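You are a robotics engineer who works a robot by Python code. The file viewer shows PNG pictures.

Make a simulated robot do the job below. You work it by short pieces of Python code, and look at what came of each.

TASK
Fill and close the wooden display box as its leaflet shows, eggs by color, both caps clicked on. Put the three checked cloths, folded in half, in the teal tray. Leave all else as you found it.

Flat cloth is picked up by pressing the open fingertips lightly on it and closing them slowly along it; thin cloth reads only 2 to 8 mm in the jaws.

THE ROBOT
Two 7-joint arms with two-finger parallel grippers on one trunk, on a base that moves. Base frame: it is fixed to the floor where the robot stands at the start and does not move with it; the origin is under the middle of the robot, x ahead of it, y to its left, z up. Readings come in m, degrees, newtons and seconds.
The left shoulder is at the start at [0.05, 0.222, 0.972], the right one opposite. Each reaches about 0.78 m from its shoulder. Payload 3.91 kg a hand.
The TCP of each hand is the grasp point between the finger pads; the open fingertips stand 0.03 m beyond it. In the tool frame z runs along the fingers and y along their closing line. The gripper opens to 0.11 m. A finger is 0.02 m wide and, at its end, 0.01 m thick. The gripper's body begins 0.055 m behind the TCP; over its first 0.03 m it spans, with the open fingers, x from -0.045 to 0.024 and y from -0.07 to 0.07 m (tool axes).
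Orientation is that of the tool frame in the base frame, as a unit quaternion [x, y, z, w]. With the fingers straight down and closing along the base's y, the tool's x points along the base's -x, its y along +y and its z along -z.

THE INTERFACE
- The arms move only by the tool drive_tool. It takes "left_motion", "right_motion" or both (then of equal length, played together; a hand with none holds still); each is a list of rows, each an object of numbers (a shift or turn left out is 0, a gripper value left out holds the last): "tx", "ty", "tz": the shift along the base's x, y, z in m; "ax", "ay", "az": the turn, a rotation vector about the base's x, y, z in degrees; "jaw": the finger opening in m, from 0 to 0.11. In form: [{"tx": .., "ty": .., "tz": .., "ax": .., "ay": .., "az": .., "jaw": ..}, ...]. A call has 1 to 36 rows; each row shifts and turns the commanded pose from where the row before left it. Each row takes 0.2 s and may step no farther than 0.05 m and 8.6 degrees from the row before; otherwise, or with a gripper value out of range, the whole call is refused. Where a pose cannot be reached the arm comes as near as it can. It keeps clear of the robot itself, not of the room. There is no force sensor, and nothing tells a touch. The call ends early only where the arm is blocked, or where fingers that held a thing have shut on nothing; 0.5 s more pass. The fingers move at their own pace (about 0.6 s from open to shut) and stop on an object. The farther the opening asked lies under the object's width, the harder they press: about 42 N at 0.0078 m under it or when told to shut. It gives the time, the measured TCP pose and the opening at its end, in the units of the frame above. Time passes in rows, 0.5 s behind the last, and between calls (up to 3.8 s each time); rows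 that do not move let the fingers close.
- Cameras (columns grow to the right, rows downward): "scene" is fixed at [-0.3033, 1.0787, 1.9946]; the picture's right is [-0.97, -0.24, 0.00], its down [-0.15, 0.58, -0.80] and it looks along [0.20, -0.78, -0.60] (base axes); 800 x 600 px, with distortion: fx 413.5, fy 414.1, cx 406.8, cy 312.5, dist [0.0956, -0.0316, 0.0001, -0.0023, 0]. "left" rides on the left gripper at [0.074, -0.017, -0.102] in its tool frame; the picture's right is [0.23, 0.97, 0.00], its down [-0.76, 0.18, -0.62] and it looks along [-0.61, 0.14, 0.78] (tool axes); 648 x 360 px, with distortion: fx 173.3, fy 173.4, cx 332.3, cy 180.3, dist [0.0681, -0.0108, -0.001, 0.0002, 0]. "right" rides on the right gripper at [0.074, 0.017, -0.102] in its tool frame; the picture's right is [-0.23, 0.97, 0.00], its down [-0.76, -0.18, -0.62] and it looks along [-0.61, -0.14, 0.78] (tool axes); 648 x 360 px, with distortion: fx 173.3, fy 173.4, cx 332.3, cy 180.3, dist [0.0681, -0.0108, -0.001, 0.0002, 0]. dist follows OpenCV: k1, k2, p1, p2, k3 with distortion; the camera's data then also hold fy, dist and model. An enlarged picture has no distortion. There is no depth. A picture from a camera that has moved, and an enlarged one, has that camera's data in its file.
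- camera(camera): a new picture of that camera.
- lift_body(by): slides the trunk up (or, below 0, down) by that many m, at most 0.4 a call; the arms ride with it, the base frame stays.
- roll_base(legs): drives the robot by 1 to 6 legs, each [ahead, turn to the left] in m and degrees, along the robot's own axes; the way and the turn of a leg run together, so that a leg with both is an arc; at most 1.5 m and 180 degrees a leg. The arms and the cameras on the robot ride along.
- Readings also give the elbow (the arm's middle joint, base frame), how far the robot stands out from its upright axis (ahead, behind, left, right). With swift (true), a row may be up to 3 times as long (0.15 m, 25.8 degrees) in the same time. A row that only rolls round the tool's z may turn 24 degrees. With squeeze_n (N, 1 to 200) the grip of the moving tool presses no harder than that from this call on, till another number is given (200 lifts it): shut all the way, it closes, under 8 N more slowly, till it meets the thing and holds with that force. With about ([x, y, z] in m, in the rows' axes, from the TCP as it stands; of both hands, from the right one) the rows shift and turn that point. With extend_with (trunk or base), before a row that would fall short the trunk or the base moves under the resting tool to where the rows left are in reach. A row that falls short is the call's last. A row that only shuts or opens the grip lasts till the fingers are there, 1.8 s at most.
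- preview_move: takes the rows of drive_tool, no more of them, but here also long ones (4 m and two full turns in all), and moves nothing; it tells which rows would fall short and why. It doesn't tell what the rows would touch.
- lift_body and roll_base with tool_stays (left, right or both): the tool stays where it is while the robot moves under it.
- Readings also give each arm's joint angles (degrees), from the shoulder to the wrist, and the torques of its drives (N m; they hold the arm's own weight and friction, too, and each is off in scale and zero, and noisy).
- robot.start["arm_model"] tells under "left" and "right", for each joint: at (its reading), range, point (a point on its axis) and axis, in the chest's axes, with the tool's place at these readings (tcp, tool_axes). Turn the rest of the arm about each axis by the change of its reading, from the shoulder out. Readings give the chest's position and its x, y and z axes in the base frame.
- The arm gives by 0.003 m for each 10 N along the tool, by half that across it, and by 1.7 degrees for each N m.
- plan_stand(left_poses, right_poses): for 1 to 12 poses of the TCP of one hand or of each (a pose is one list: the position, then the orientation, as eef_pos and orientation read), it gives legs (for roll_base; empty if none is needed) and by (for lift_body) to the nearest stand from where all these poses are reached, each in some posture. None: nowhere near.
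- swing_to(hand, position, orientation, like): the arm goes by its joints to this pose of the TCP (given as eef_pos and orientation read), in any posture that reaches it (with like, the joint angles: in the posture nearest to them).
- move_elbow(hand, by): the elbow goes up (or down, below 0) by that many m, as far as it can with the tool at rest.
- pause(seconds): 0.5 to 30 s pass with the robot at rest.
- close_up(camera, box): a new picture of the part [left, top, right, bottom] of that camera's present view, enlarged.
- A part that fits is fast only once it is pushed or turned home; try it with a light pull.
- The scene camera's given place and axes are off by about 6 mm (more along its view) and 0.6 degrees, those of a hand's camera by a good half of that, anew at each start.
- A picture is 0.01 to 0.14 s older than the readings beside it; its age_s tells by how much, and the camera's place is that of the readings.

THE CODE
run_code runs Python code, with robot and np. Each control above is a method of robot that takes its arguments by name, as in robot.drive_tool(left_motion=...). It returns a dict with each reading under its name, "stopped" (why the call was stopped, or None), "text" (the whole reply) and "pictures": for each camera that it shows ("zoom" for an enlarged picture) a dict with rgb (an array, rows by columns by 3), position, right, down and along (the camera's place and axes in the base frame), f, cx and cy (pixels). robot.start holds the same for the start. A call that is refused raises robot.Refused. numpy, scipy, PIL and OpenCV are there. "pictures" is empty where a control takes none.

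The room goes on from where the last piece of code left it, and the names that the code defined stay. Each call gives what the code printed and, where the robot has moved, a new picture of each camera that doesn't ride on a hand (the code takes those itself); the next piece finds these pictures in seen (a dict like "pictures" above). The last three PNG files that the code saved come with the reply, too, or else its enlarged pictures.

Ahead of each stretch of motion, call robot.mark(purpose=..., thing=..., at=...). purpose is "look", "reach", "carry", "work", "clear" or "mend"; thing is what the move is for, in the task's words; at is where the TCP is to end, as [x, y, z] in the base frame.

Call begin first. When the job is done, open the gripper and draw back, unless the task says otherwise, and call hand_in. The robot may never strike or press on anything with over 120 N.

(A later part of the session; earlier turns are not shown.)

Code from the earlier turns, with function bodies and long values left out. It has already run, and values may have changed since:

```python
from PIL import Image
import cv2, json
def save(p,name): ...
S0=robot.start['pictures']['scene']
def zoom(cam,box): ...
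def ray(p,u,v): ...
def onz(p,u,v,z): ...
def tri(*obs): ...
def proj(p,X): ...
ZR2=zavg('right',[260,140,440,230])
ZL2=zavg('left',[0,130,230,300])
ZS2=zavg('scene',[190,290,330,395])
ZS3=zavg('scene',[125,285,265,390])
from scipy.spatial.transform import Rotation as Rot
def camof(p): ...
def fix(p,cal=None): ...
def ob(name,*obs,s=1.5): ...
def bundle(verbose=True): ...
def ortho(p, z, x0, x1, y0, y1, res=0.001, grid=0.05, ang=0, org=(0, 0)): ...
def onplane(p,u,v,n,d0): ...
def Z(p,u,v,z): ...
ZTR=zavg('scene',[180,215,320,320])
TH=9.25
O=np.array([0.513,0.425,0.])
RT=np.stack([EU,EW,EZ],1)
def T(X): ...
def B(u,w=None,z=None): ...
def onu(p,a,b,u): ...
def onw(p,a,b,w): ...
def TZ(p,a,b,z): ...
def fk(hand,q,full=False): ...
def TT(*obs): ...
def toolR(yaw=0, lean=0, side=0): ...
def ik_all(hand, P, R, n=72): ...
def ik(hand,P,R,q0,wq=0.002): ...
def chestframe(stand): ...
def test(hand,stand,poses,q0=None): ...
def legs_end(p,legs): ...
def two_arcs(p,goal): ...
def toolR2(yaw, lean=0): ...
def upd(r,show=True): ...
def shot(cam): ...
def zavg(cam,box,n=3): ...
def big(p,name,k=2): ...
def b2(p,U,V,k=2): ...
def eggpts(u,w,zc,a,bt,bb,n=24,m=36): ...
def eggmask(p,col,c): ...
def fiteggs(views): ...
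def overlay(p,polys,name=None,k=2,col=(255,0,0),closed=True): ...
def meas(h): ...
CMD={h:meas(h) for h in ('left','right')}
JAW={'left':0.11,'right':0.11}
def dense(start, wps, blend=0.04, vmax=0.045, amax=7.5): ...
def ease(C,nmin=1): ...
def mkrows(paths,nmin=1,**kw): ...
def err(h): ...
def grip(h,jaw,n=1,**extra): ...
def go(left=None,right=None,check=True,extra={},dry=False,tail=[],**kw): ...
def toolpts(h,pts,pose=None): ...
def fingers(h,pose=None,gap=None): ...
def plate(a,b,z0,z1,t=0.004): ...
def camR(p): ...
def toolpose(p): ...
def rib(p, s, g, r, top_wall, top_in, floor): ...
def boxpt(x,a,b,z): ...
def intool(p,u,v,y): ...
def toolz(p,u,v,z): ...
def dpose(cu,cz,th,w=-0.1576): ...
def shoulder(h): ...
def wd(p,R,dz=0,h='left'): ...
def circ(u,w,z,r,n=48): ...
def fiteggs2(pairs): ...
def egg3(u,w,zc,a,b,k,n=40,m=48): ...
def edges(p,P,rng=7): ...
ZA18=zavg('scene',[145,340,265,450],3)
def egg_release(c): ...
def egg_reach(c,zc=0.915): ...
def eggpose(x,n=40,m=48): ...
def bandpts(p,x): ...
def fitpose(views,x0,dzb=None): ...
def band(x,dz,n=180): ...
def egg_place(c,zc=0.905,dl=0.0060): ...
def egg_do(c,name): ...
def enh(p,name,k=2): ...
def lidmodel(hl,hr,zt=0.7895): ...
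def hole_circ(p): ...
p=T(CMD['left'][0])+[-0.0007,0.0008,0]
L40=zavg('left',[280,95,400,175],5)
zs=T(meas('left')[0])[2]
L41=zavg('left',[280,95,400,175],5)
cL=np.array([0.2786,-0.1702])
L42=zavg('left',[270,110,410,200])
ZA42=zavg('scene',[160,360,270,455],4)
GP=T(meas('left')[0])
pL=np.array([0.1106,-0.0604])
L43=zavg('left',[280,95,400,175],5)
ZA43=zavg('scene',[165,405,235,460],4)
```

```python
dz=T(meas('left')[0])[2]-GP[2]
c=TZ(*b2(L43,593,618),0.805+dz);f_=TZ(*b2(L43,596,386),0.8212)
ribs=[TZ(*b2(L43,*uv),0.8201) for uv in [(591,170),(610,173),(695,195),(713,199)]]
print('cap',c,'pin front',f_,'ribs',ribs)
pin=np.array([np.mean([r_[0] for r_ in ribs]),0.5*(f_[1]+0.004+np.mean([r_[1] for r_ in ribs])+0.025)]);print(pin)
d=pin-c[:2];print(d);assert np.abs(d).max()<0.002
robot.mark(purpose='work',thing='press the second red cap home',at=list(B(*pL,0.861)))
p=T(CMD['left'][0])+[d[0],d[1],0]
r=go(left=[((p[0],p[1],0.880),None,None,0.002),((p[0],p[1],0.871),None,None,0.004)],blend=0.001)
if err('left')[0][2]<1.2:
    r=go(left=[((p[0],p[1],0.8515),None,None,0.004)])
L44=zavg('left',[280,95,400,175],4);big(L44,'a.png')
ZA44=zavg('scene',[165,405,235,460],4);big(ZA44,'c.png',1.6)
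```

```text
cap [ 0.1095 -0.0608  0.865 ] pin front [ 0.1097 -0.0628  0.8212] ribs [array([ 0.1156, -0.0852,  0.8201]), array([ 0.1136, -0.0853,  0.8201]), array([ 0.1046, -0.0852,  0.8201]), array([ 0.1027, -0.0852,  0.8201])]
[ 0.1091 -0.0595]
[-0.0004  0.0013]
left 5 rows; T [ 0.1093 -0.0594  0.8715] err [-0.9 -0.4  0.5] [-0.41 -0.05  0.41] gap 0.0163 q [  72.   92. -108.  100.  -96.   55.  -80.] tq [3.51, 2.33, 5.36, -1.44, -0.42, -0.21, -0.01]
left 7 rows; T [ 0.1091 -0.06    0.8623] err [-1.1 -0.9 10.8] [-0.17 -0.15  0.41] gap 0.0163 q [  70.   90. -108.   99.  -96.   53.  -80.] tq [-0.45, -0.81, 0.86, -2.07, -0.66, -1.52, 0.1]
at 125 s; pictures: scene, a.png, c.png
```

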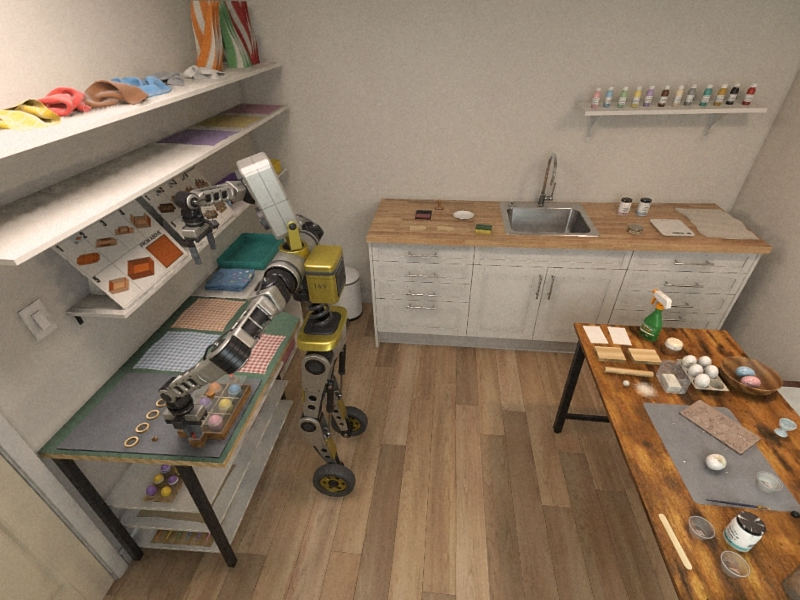

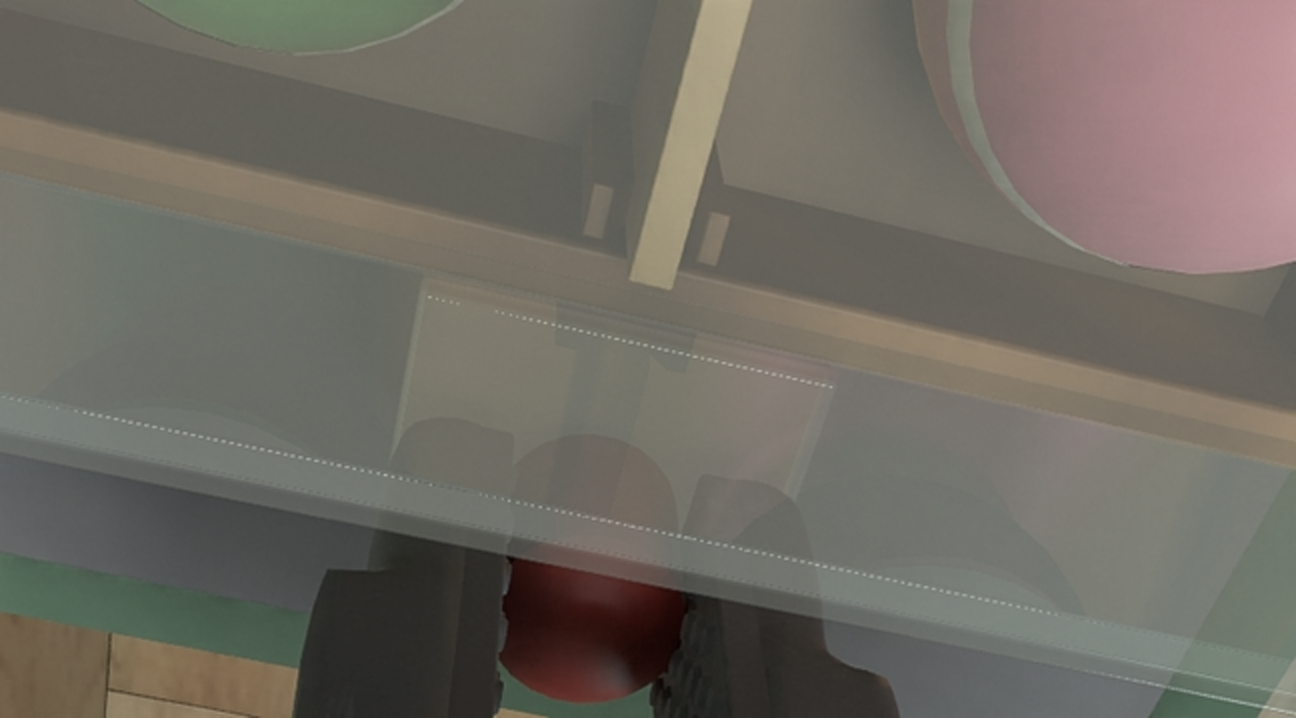

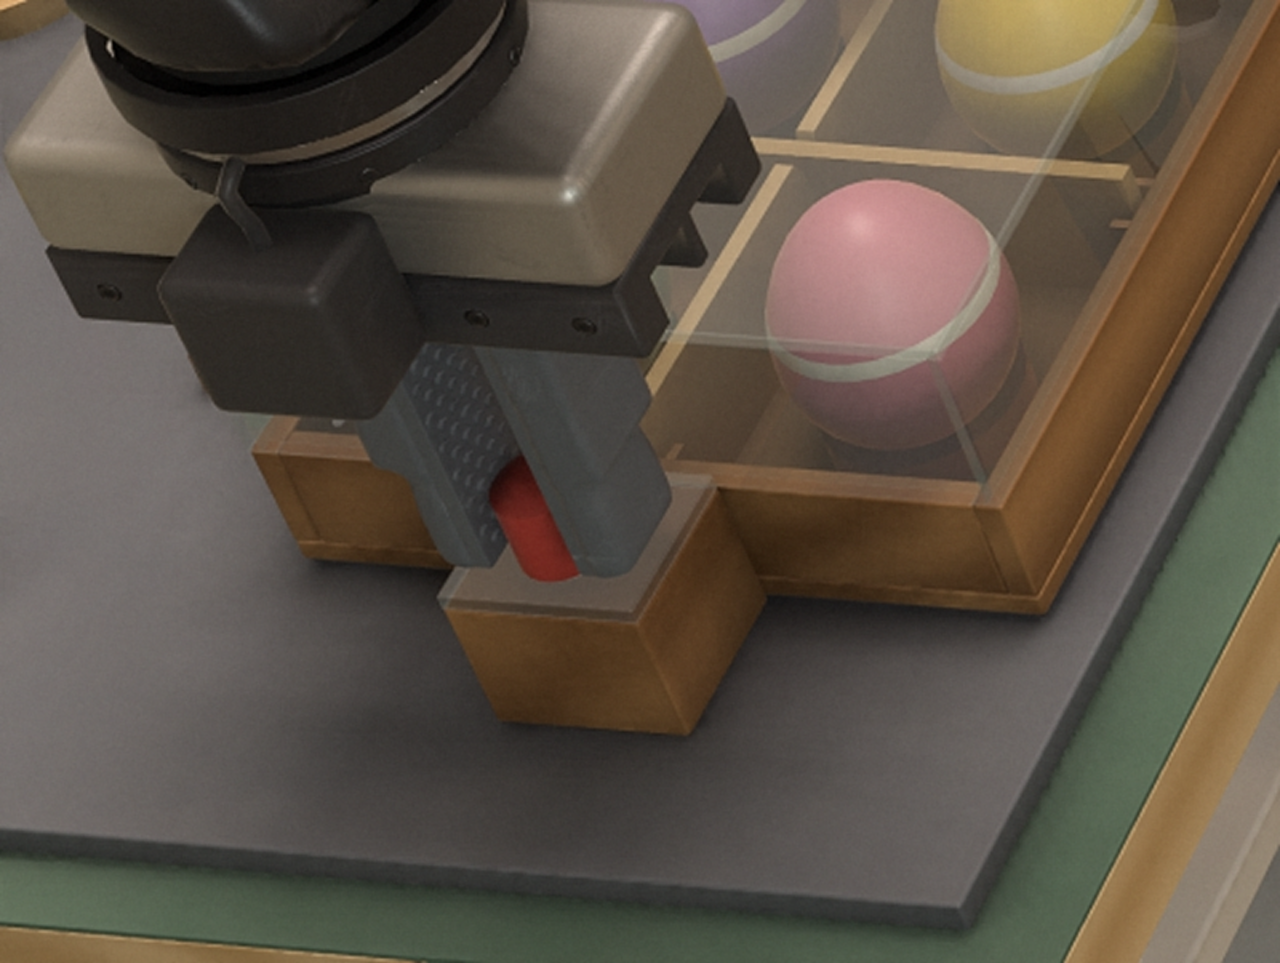

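```python
r=go(left=[((p[0]-0.0002,p[1]-0.0003,0.8652),None,None,0.005)])
L45=zavg('left',[280,95,400,175],4);big(L45,'a.png');print(T(toolpose(L44)[0]),T(toolpose(L45)[0]))
def shift(a,b,box):
    l,t,r_,bt=box;A=cv2.cvtColor(a['rgb'][t:bt,l:r_],cv2.COLOR_RGB2GRAY).astype(np.float32);Bq=cv2.cvtColor(b['rgb'][t:bt,l:r_],cv2.COLOR_RGB2GRAY).astype(np.float32)
    return cv2.phaseCorrelate(A,Bq,cv2.createHanningWindow(A.shape[::-1],cv2.CV_32F))
print('ribs',shift(L44,L45,(270,60,390,170)),'table edge',shift(L44,L45,(0,260,130,355)))
```

```text
left 5 rows; T [ 0.1094 -0.0599  0.8625] err [-0.6 -0.5 -2.7] [-0.32  0.03  0.16] gap 0.0163 q [  70.   91. -108.   99.  -96.   53.  -80.] tq [5.56, 5.04, 7.03, -1.17, -0.63, 0.26, 0.05]
[ 0.11   -0.0599  0.8619] [ 0.1103 -0.0597  0.8621]
ribs ((-0.7161659511765706, -0.19876828064813878), 0.8924608801470862) table edge ((0.7007390468334762, 1.2042096072568214), 0.8832404305905471)
at 126 s; pictures: scene, a.png
```

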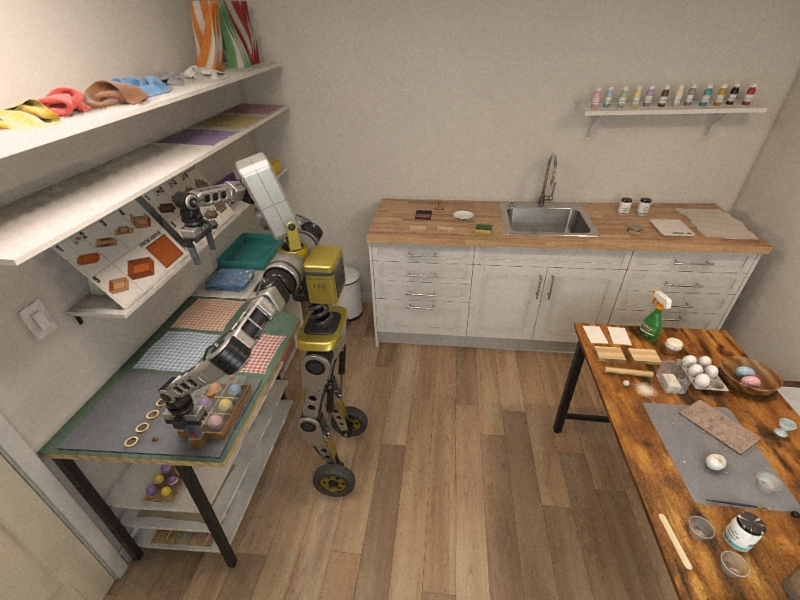

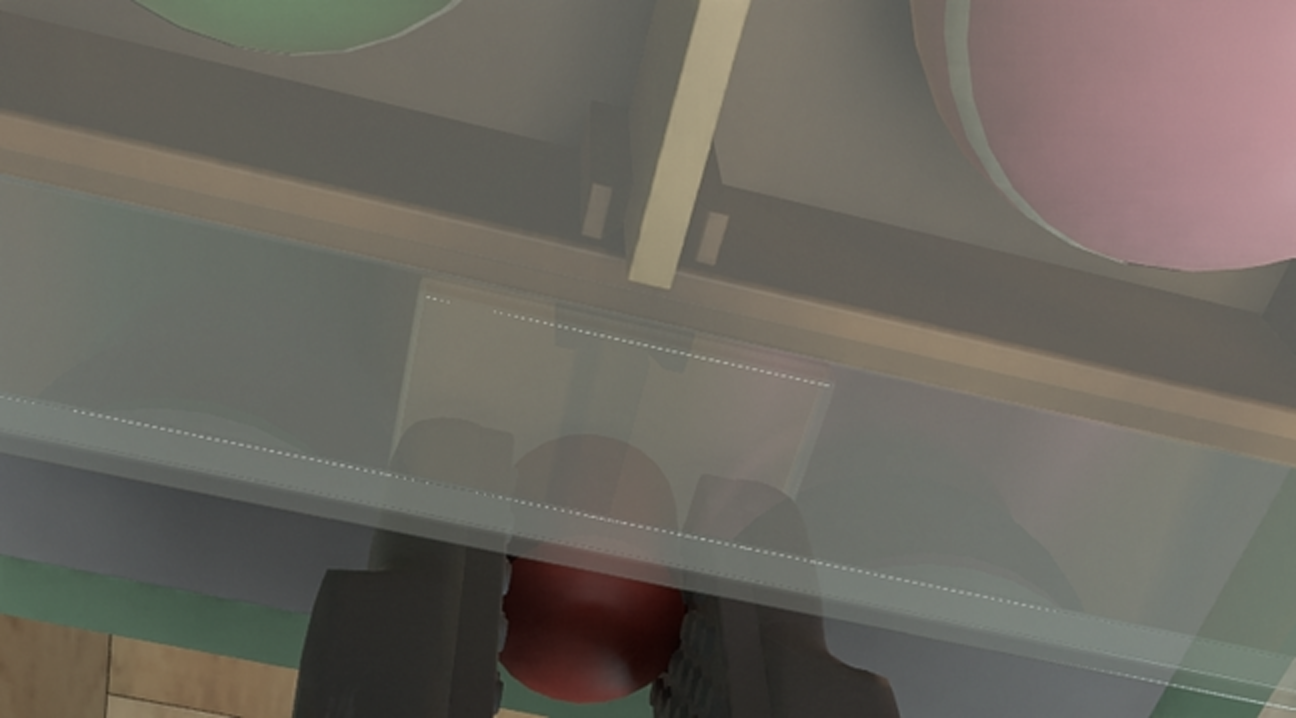

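```python
robot.mark(purpose='clear',thing='second red cap',at=list(B(p[0],p[1],0.92)))
r=go(left=[((p[0]-0.0002,p[1]-0.0003,0.8621),None,None,0.004)],tail=[{'jaw':0.036}])
ZF=zavg('scene',[230,220,480,420],3);big(ZF,'a.png',1.6)
R2=shot('right');R2a=zavg('right',[0,110,260,270]);big(R2a,'b.png');big(R2,'c.png')
```

```text
left 3 rows; T [ 0.11   -0.0583  0.8624] err [-0.   1.   0.3] [-0.34 -0.14  0.24] gap 0.0363 q [  70.   90. -108.   99.  -96.   53.  -80.] tq [4.24, 3.51, 4.93, 0.22, -0.14, 0.02, 0.08]
at 127 s; pictures: scene, a.png, b.png, c.png
```

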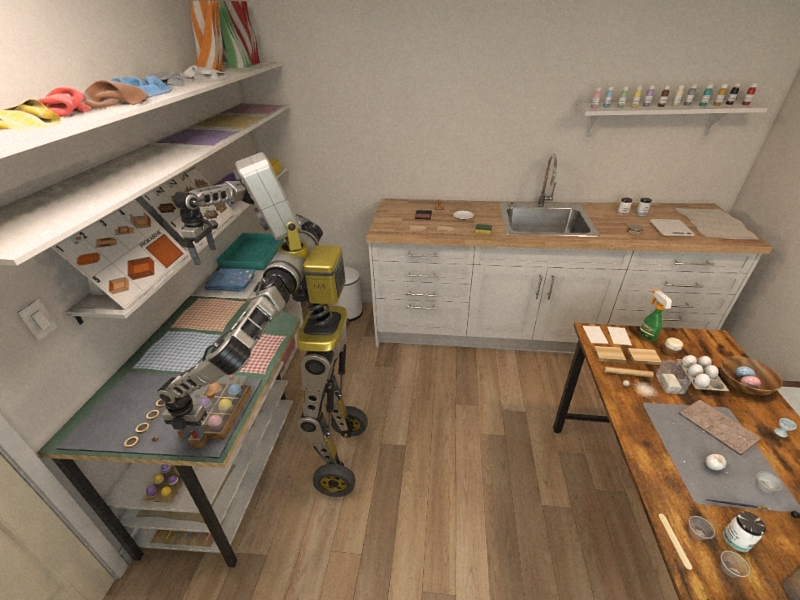

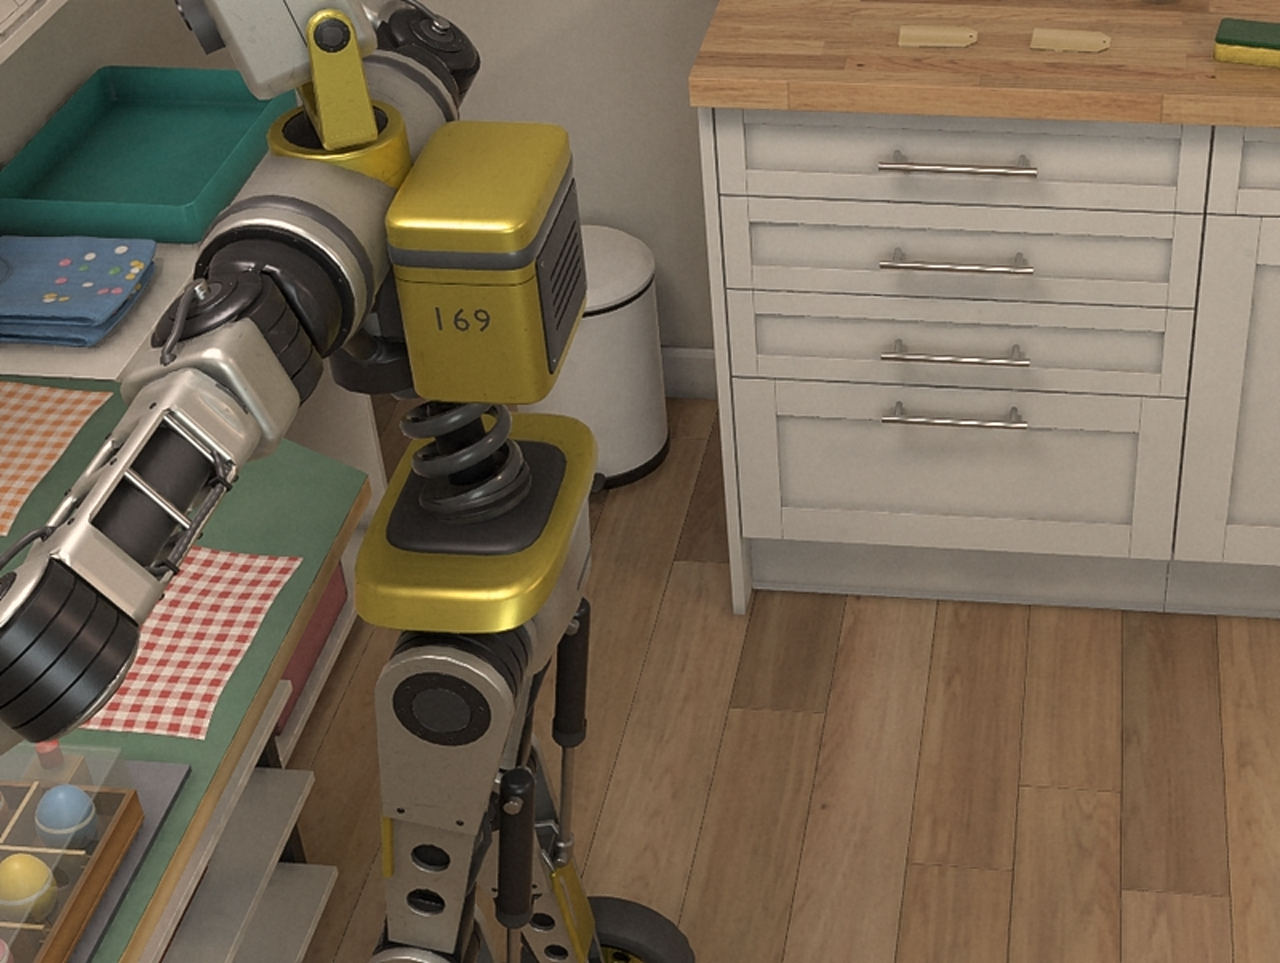

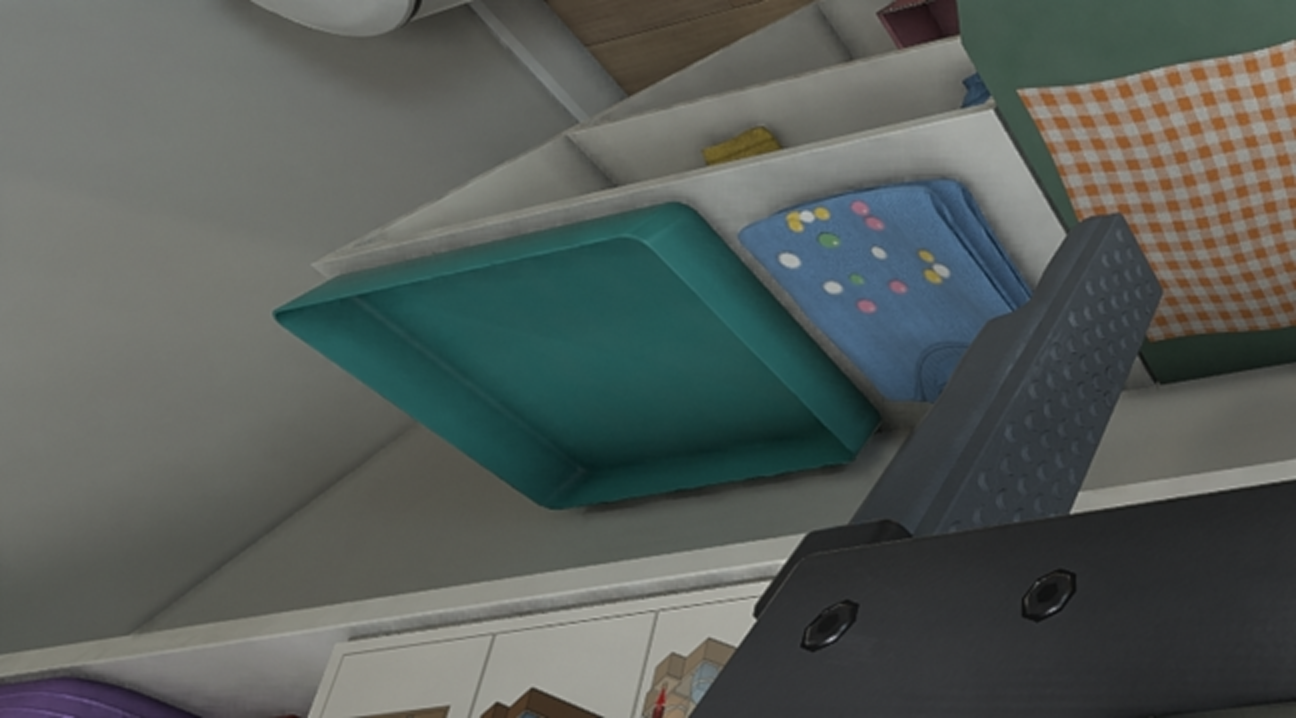

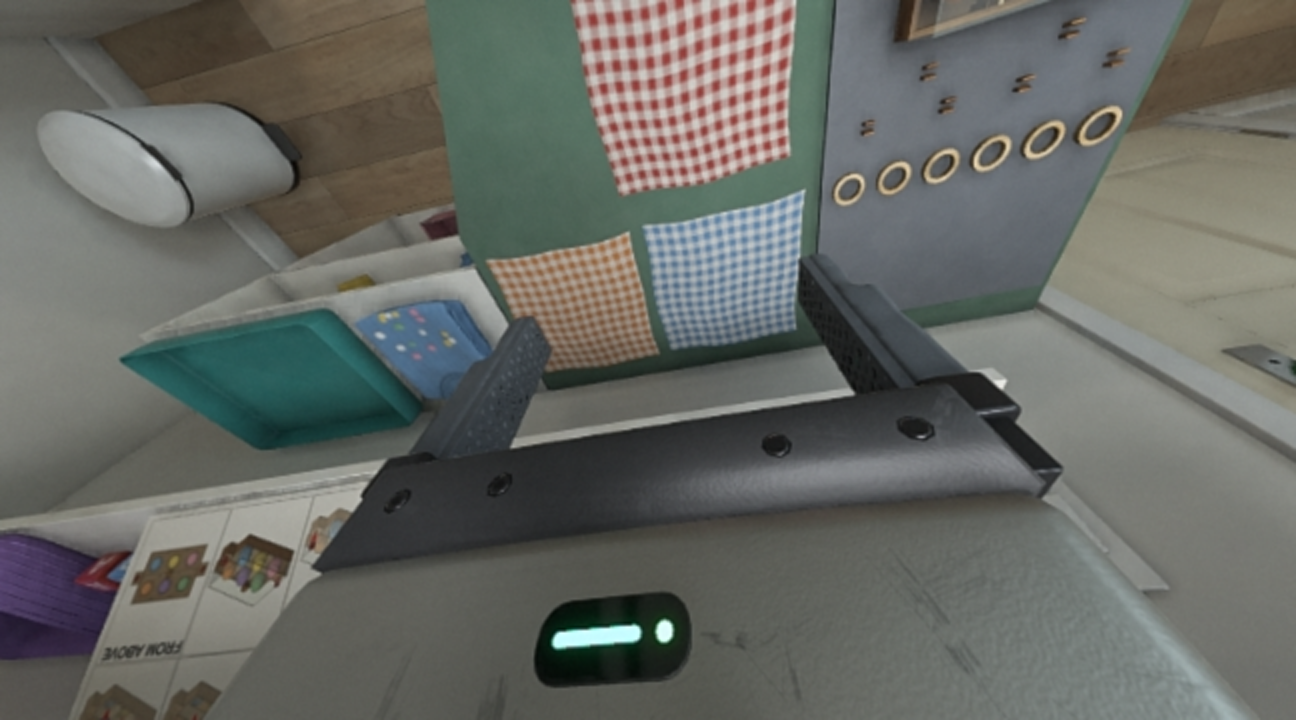

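```python
k=1.6
print('tray rim NL',TT(b2(R2a,638,238),(ZTR,461,272)),'NR',TT(b2(R2a,275,315),(ZTR,583,114)),'FR',TT(b2(R2a,548,508),(ZTR,353,106)),'FL',TT(b2(R2a,848,462),(ZTR,209,262)))
print('tray foot NL',TT(b2(R2a,683,204),(ZTR,467,317)),'floor FR',TT(b2(R2a,583,469),(ZTR,371,148)))
print('shelf corner',TT(b2(R2a,312,265),(ZTR,607,155)))
print('table corner',TZ(*b2(ZF,368,474,k),0.778),'bend',TZ(*b2(R2a,961,38),0.778),TZ(ZTR,418,485,0.778))
print('cabinet foot',TZ(*b2(ZF,736,615,k),0),TZ(*b2(ZF,1270,617,k),0),'counter corner',[TZ(*b2(ZF,690,80,k),z) for z in (0.88,0.9,0.92)])
print('bin',TZ(*b2(ZF,600,488,k),0),TZ(*b2(ZF,668,450,k),0),TZ(*b2(R2,298,158),0.02),'wall',TZ(*b2(ZF,690,400,k),0))
print('side shelf foot',TZ(*b2(ZF,388,500,k),0))
print('other table',TZ(S0,573,324,0.76),TZ(S0,660,520,0.76),TZ(S0,556,432,0))
R2b=zavg('right',[230,0,420,200],4)
Image.fromarray(ortho(R2b,0.778,0.1,0.62,-0.95,-0.36,res=0.0005,grid=0.05,ang=TH,org=O[:2])).save('a.png')
Image.fromarray(np.hstack([ortho(ZA18,0.778,0.0,0.62,-0.70,-0.36,res=0.0006,grid=0.05,ang=TH,org=O[:2]),ortho(ZS3,0.778,0.0,0.62,-0.95,-0.36,res=0.0006,grid=0.05,ang=TH,org=O[:2])])).save('b.png')
```

```text
tray rim NL (array([ 0.3504, -1.2471,  0.8236]), array([0., 0.])) NR (array([ 0.3476, -1.6072,  0.8259]), array([0.1, 0.1])) FR (array([ 0.5838, -1.5475,  0.8564]), array([1., 1.])) FL (array([ 0.6424, -1.2916,  0.7978]), array([1.7, 1.7]))
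tray foot NL (array([ 0.3479, -1.2367,  0.7798]), array([2.5, 2.5])) floor FR (array([ 0.604 , -1.6014,  0.7791]), array([2.3, 2.3]))
shelf corner (array([ 0.3292, -1.609 ,  0.7763]), array([1.4, 1.4]))
table corner [-0.0008 -0.798   0.778 ] bend [ 0.2744 -0.9383  0.778 ] [ 0.2808 -0.9379  0.778 ]
cabinet foot [-0.2261 -1.5017  0.    ] [-1.032  -1.5666  0.    ] counter corner [array([-0.2125, -1.5163,  0.88  ]), array([-0.2212, -1.4752,  0.9   ]), array([-0.2299, -1.4341,  0.92  ])]
bin [ 0.0481 -1.7987  0.    ] [-0.0443 -1.9132  0.    ] [ 0.1195 -1.7722  0.02  ] wall [-0.0553 -2.0633  0.    ]
side shelf foot [ 0.3886 -1.7372  0.    ]
other table [-1.3263 -0.8893  0.76  ] [-1.3588  0.0486  0.76  ] [-1.3851 -0.8587  0.    ]
at 127 s; pictures: a.png, b.png
```

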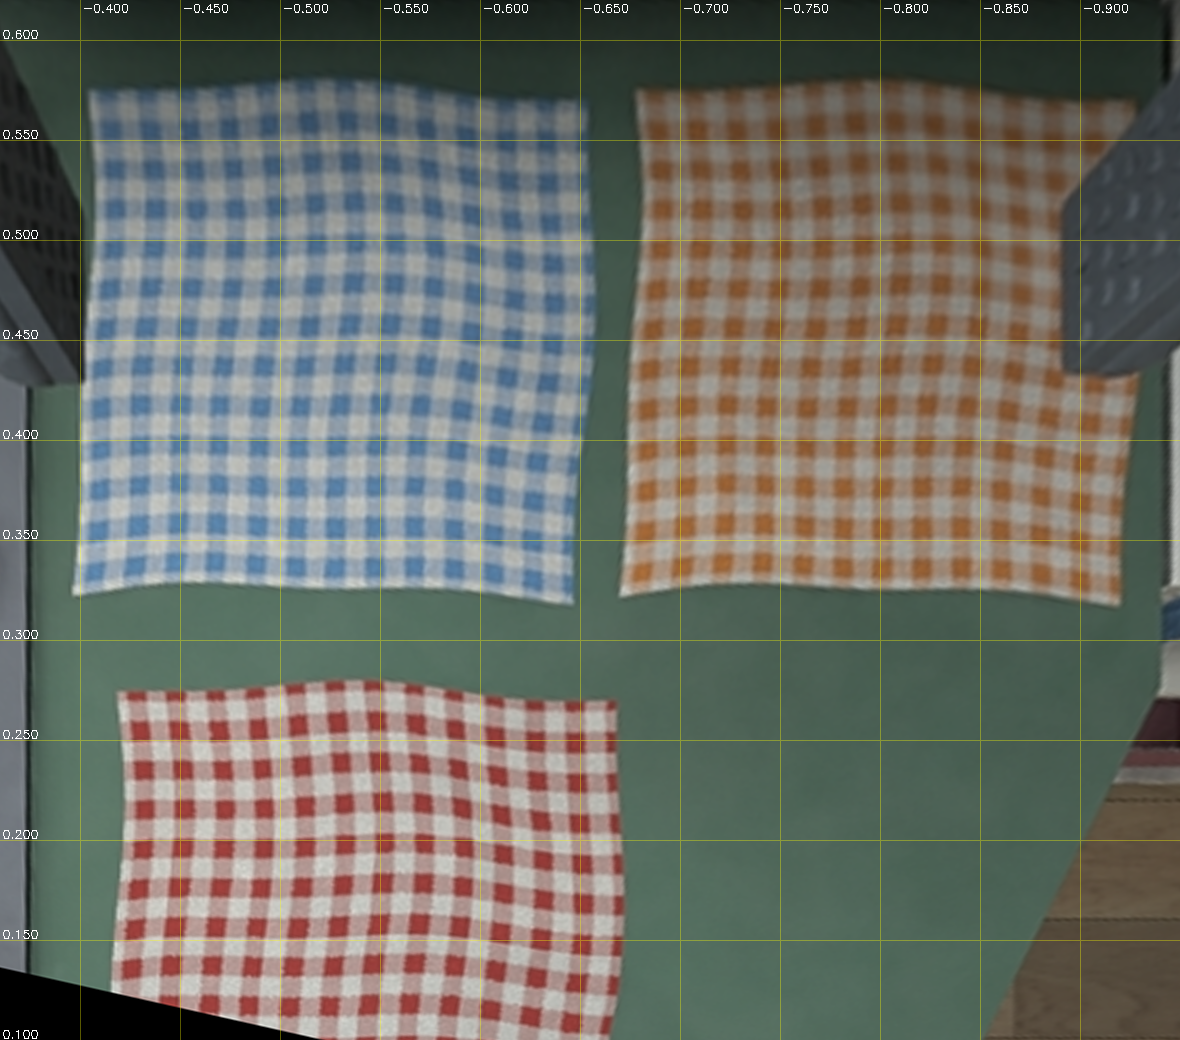

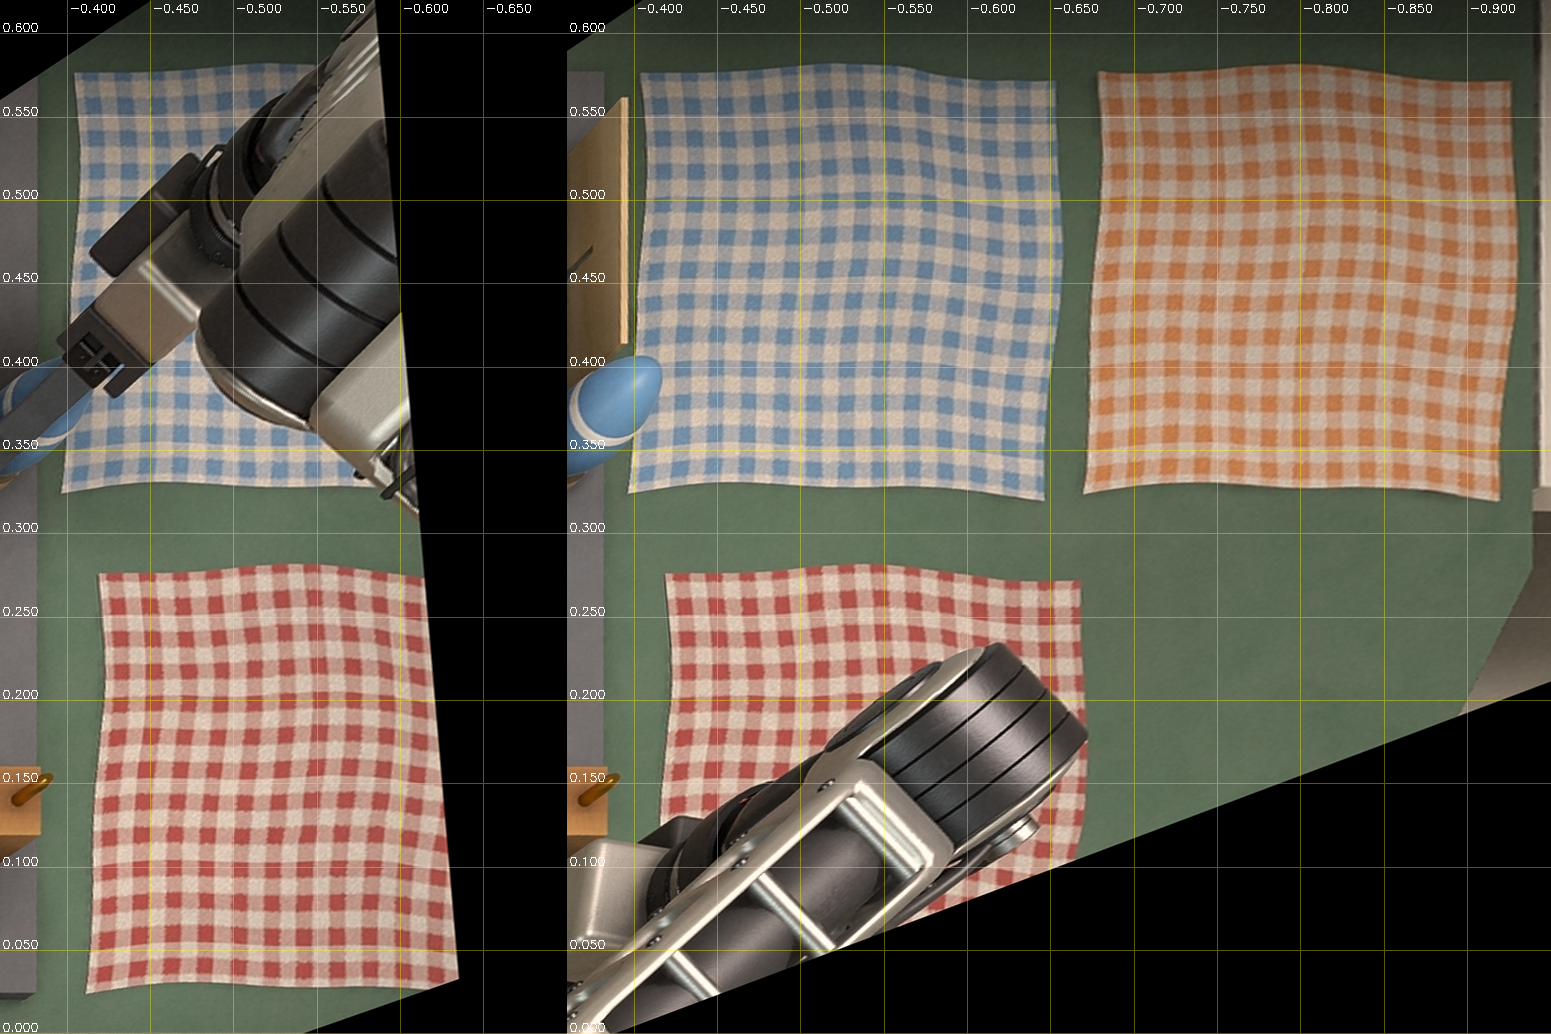

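```python
SL=12
def clothR(h,beta=0,yaw=0,sl=None):
    sl=SL if sl is None else sl
    R=toolR2(90 if h=='left' else -90,-sl)
    return Rot.from_euler('z',yaw,degrees=True).as_matrix()@RT@Rot.from_euler('y',-beta,degrees=True).as_matrix()@RT.T@R
def tip2tcp(tip,R): return np.array(tip,float)-0.03*(R[:,2]@RT)
def cw(h,tip,beta=0,jaw=None,v=None,yaw=0):
    R=clothR(h,beta,yaw);w=(tip2tcp(tip,R),R,jaw)
    return w+(v,) if v else w
def tipT(h):
    p,R=meas(h);return T(p+0.03*R[:,2])
PIN={'left':np.array([0.153,-0.448]),'right':np.array([0.148,-0.641])}
p0=T(CMD['left'][0]);q0=T(CMD['right'][0]);print(q0)
wl=[((p0[0],p0[1],0.93),None,None,0.03),((0.125,-0.2,0.975),None,0.05),cw('left',(*PIN['left'],0.96),jaw=0.05)]
wr=[((0.21,-0.60,1.20),toolR(-20),None),((0.18,-0.64,1.10),toolR(-55),0.07),cw('right',(*PIN['right'],0.96),jaw=0.05)]
go(left=wl,right=wr,dry=True)
go(left=wl+[cw('left',(*PIN['left'],0.778))],right=wr+[cw('right',(*PIN['right'],0.778))],dry=True)
```

```text
[ 0.2256 -0.5869  1.2509]
PREVIEW 15 every row is in reach
PREVIEW 19 every row is in reach
at 127 s; pictures: scene
```

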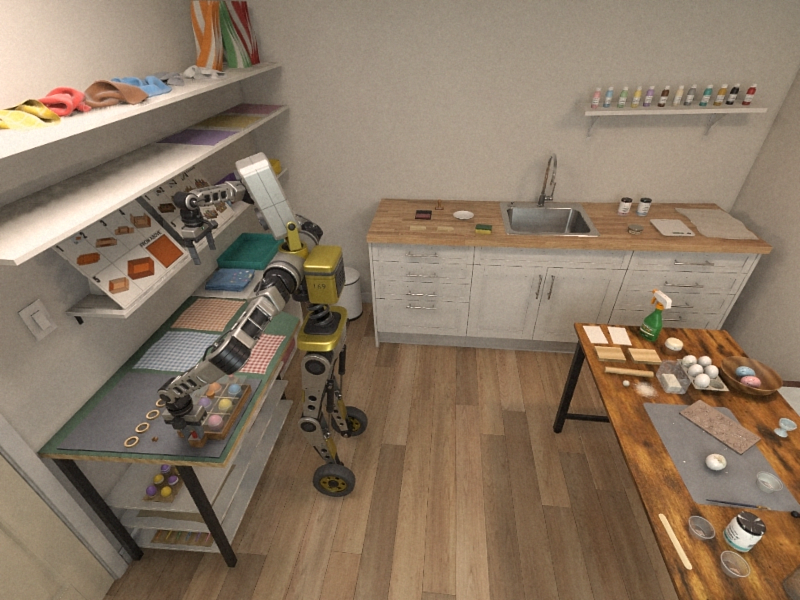

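```python
robot.mark(purpose='reach',thing='red checked cloth, at its middle line',at=list(B(tip2tcp((*PIN['left'],0.779),clothR('left')))))
r=go(left=wl,right=wr)
r=upd(robot.lift_body(by=-0.14))
for h in CMD: CMD[h]=(CMD[h][0]+[0,0,-0.14],CMD[h][1]);print(h,err(h),tipT(h))
L50=shot('left');R50=shot('right');im=np.vstack([L50['rgb'],R50['rgb']]);Image.fromarray(cv2.resize(im,None,fx=1.6,fy=1.6,interpolation=cv2.INTER_CUBIC)).save('a.png')
ZA50=zavg('scene',[160,290,330,455],3);big(ZA50,'b.png',1.6)
```

```text
left 15 rows; T [ 0.1527 -0.4409  0.9897] err [-0.3  0.9  0.4] [-0.29  0.1   0.04] gap 0.0503 q [ 84.  48. -97. 127. -98.  72. -12.] tq [8.6, 0.04, 5.74, 0.77, -0.12, -0.24, 0.09]
right 15 rows; T [ 0.1473 -0.647   0.9899] err [-0.7  0.2  0.6] [ 0.05 -0.    0.05] gap 0.0507 q [ 107.   38. -122.  128.  -92.   53.   -3.] tq [9.94, 0.93, 5.26, 0.16, 0.1, -0.13, -0.09]
stopped: None
left T [ 0.1528 -0.4413  0.8499] gap 0.0503 q [ 84.  48. -98. 127. -98.  71. -12.] elbow [ 0.08 -0.12  1.07]
right T [ 0.1476 -0.6476  0.8502] gap 0.0507 q [ 107.   38. -122.  128.  -92.   53.   -4.] elbow [ 0.11 -0.95  1.16]
chest [-0.1778 -0.5583  1.0983] xyh [0.4242, -0.1547, 9.6]
left (array([-0.2,  0.5,  0.6]), array([-0.3 ,  0.09, -0.04])) [ 0.1527 -0.4477  0.8206]
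right (array([-0.4, -0.4,  0.9]), array([ 0.06, -0.01,  0.13])) [ 0.1476 -0.6414  0.8209]
at 133 s; pictures: scene, a.png, b.png
```

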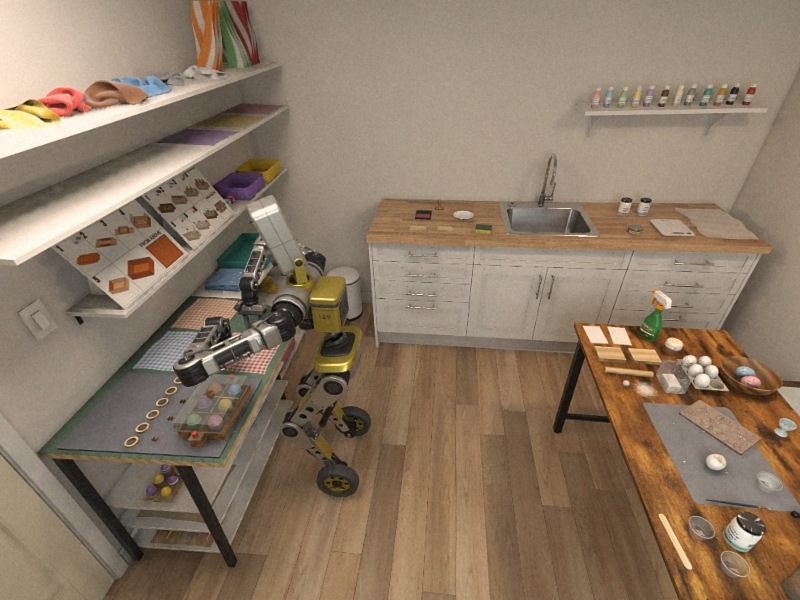

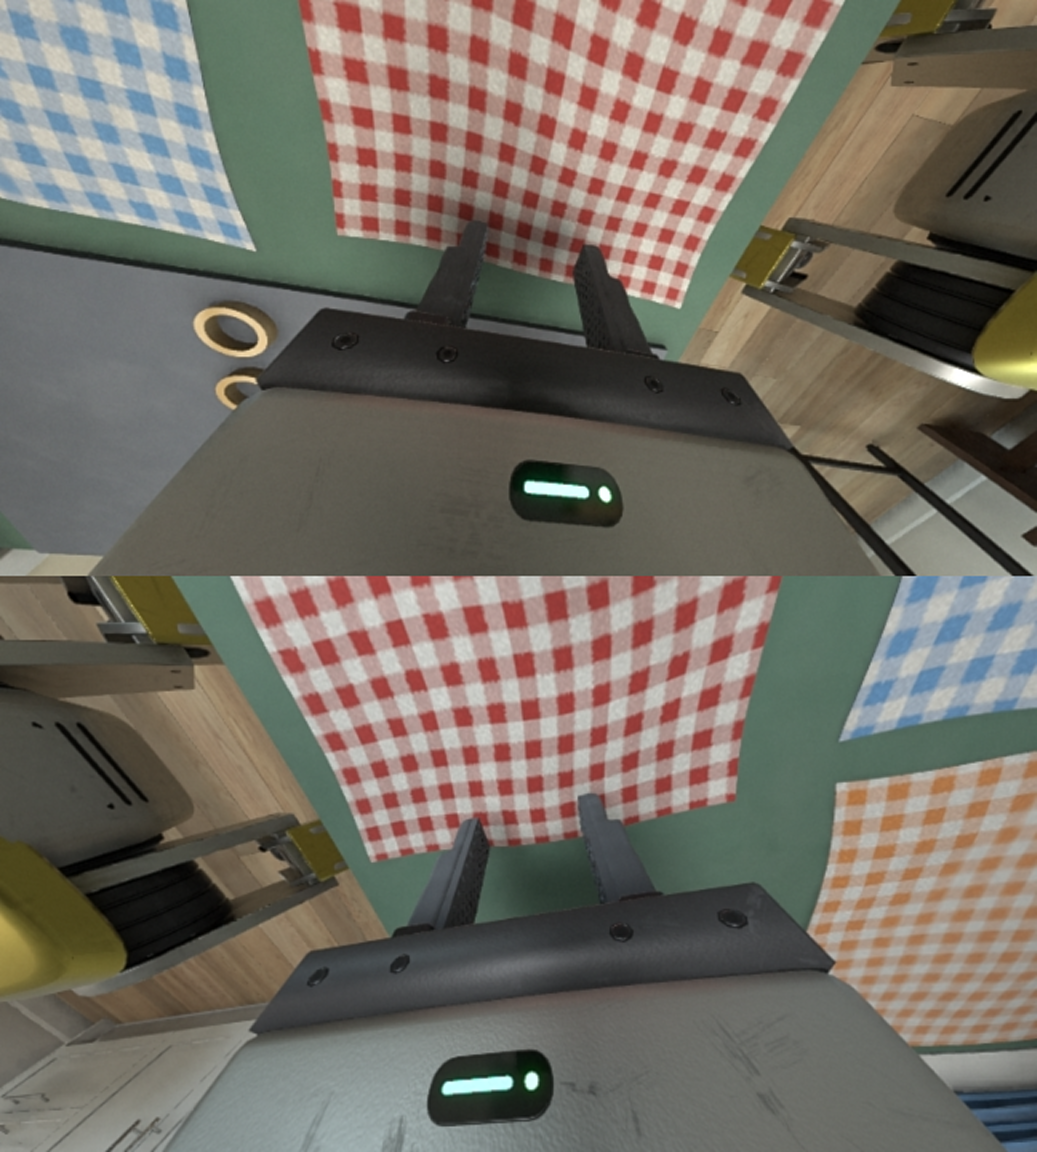

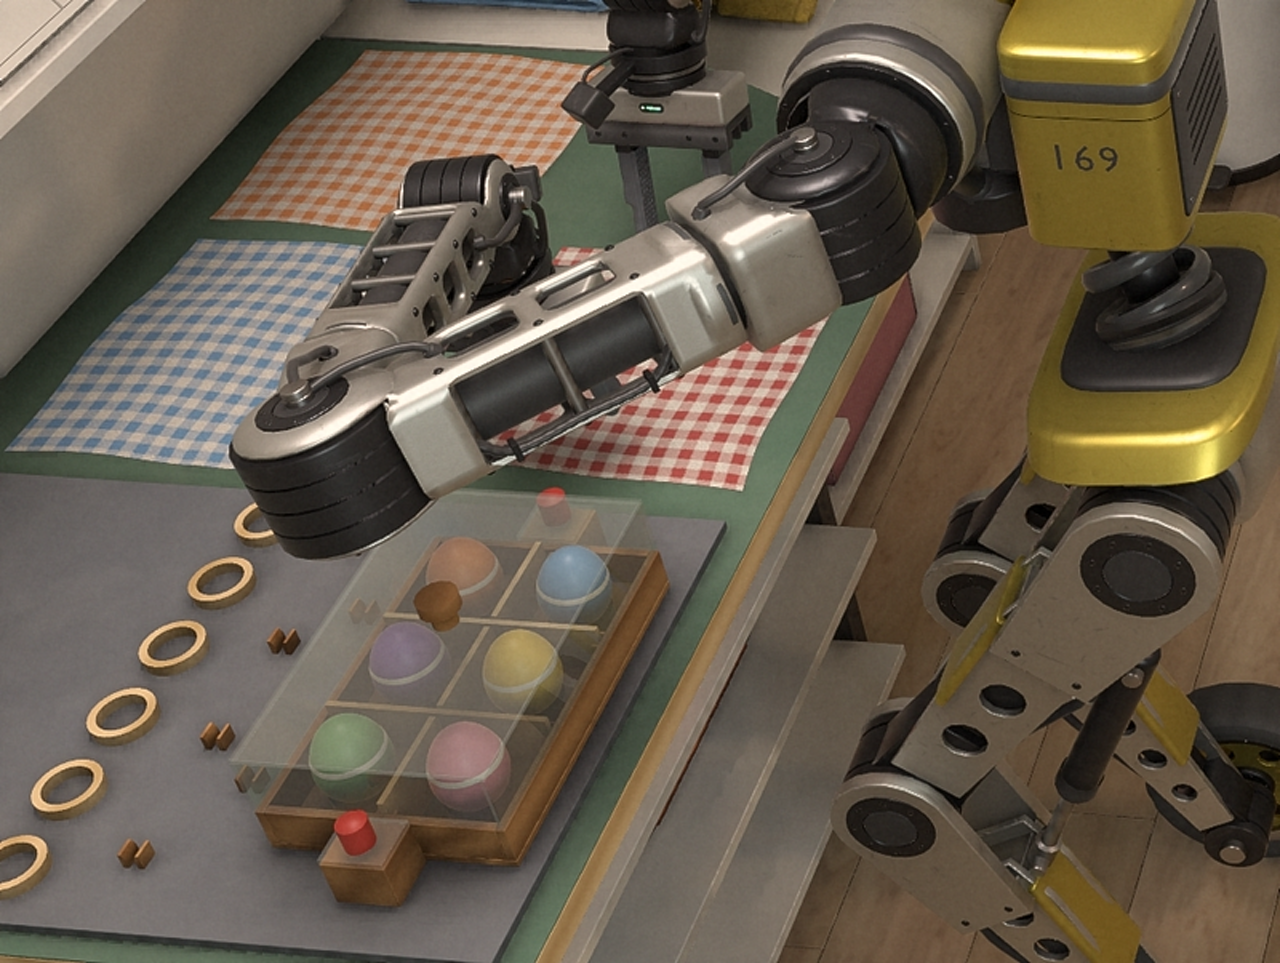

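```python
k=1.6
print('FL',TZ(*b2(L50,337,235,k),0.778),'NL',TZ(*b2(L50,682,308,k),0.778),'NR',TZ(*b2(R50,370,286,k),0.778),'FR',TZ(*b2(R50,736,224,k),0.778))
print(TT(b2(L50,682,308,k),(ZL2,385,70),(ZR2,422,180)),TT(b2(R50,370,286,k),(ZL2,127,53),(ZR2,80,277),(ZS2,540,263)))
def both(f): return dict(left=f('left'),right=f('right'))
robot.mark(purpose='work',thing='pinch the red cloth at its middle line',at=list(B(tip2tcp((*PIN['left'],0.779),clothR('left')))))
r=go(**both(lambda h:[cw(h,(*PIN[h],0.788),v=0.016),cw(h,(*PIN[h],0.7785),v=0.005)]),blend=0.003)
for h in CMD: print(h,tipT(h))
def pair(name,box=None,k=1.6):
    a,b=(shot('left'),shot('right')) if box is None else (zavg('left',box,2),zavg('right',[648-box[2]+16,box[1],648-box[0]+16,box[3]],2))
    im=np.vstack([a['rgb'],b['rgb']]);Image.fromarray(cv2.resize(im,None,fx=k,fy=k,interpolation=cv2.INTER_CUBIC)).save(name);return a,b
L51,R51=pair('a.png',[230,90,440,205])
```

```text
FL [ 0.2751 -0.4169  0.778 ] NL [ 0.0212 -0.4108  0.778 ] NR [ 0.0168 -0.6587  0.778 ] FR [ 0.2723 -0.6656  0.778 ]
(array([ 0.0228, -0.411 ,  0.779 ]), array([0.7, 1.1, 0.7])) (array([ 0.0183, -0.6584,  0.7801]), array([0.4, 0.1, 0.8, 0.3]))
left 6 rows; T [ 0.1529 -0.441   0.8125] err [-0.1  0.8  4.7] [-0.38  0.02 -0.03] gap 0.0503 q [  79.   47. -100.  125. -104.   68.  -12.] tq [5.9, -0.61, 1.99, -0.31, -0.45, 0.07, 0.1]
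right 6 rows; T [ 0.1477 -0.6471  0.8126] err [-0.3  0.2  4.8] [ 0.38 -0.05  0.29] gap 0.05 q [ 101.   36. -124.  125.  -99.   50.   -2.] tq [7.11, 0.64, 2.46, 0.31, -0.03, 0.15, 0.0]
left [ 0.1529 -0.4474  0.7832]
right [ 0.1477 -0.6406  0.7833]
at 134 s; pictures: scene, a.png
```

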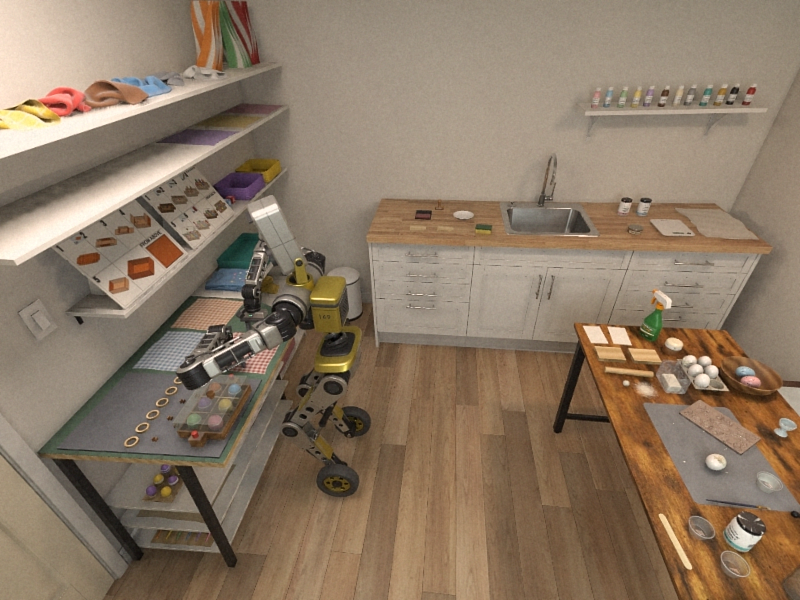

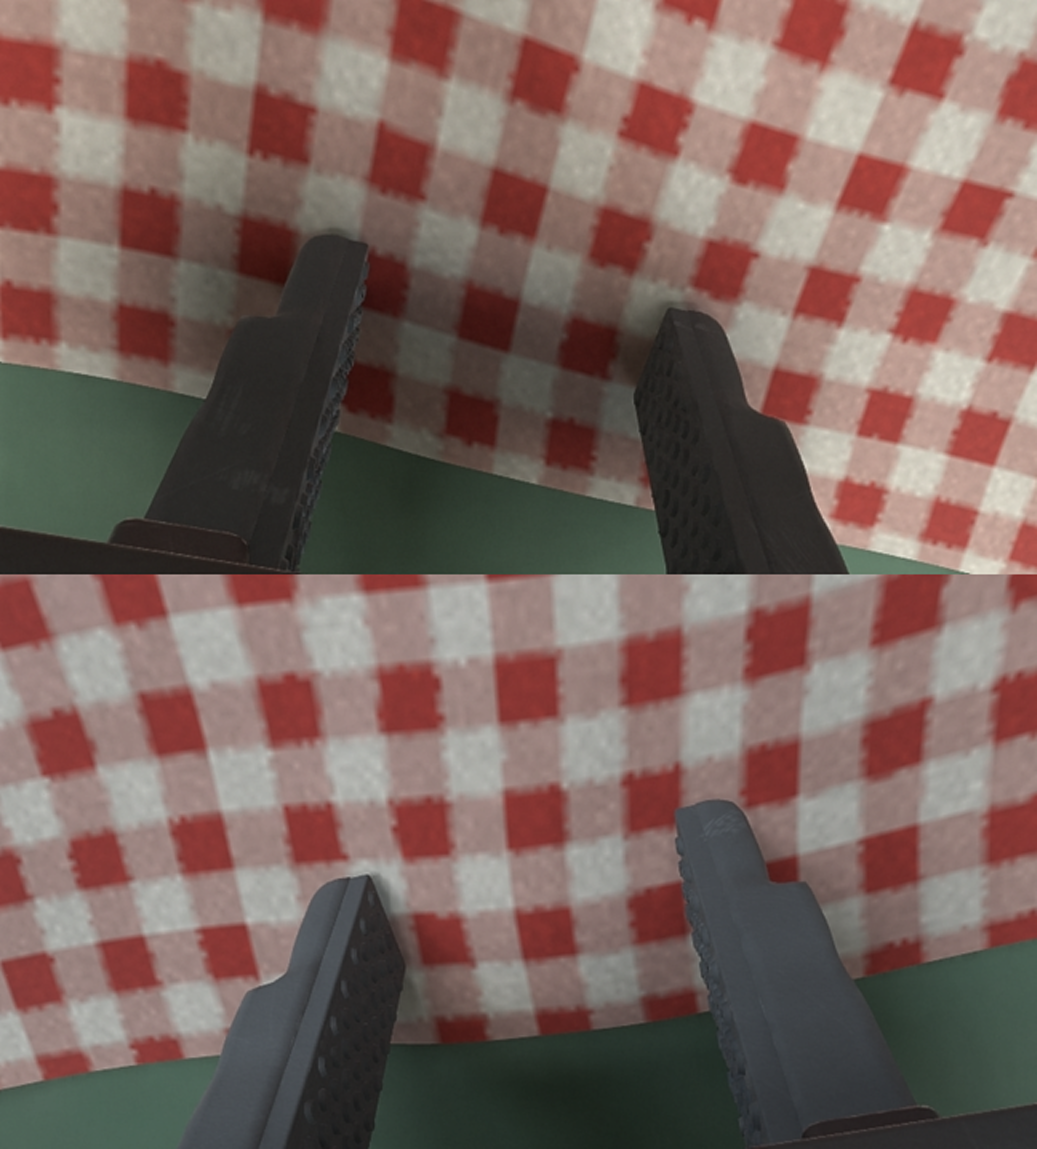

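```python
def pinch(start=0.05,dz=0.0):
    js=list(np.arange(start-0.005,0.011,-0.005))+[0.0]
    rows=[{'jaw':round(float(j),4)} for j in js]+[{}]
    if dz: rows=[{'tz':dz}]+rows
    r=robot.drive_tool(left_motion=rows,right_motion=rows);upd(r,False)
    for h in CMD:
        JAW[h]=0.0;CMD[h]=(CMD[h][0]+[0,0,dz],CMD[h][1]);print(h,'gap',r[h+'_finger_gap'],tipT(h),err(h)[0],r['stopped'])
pinch(dz=0.003)
L52,R52=pair('a.png',[230,90,440,205]);L53,R53=pair('b.png')
```

```text
left gap 0.0078 [ 0.1537 -0.448   0.7835] [0.5 0.1 2. ] None
right gap 0.0019 [ 0.1473 -0.6404  0.7842] [-0.8  0.4  2.7] None
at 142 s; pictures: scene, a.png, b.png
```

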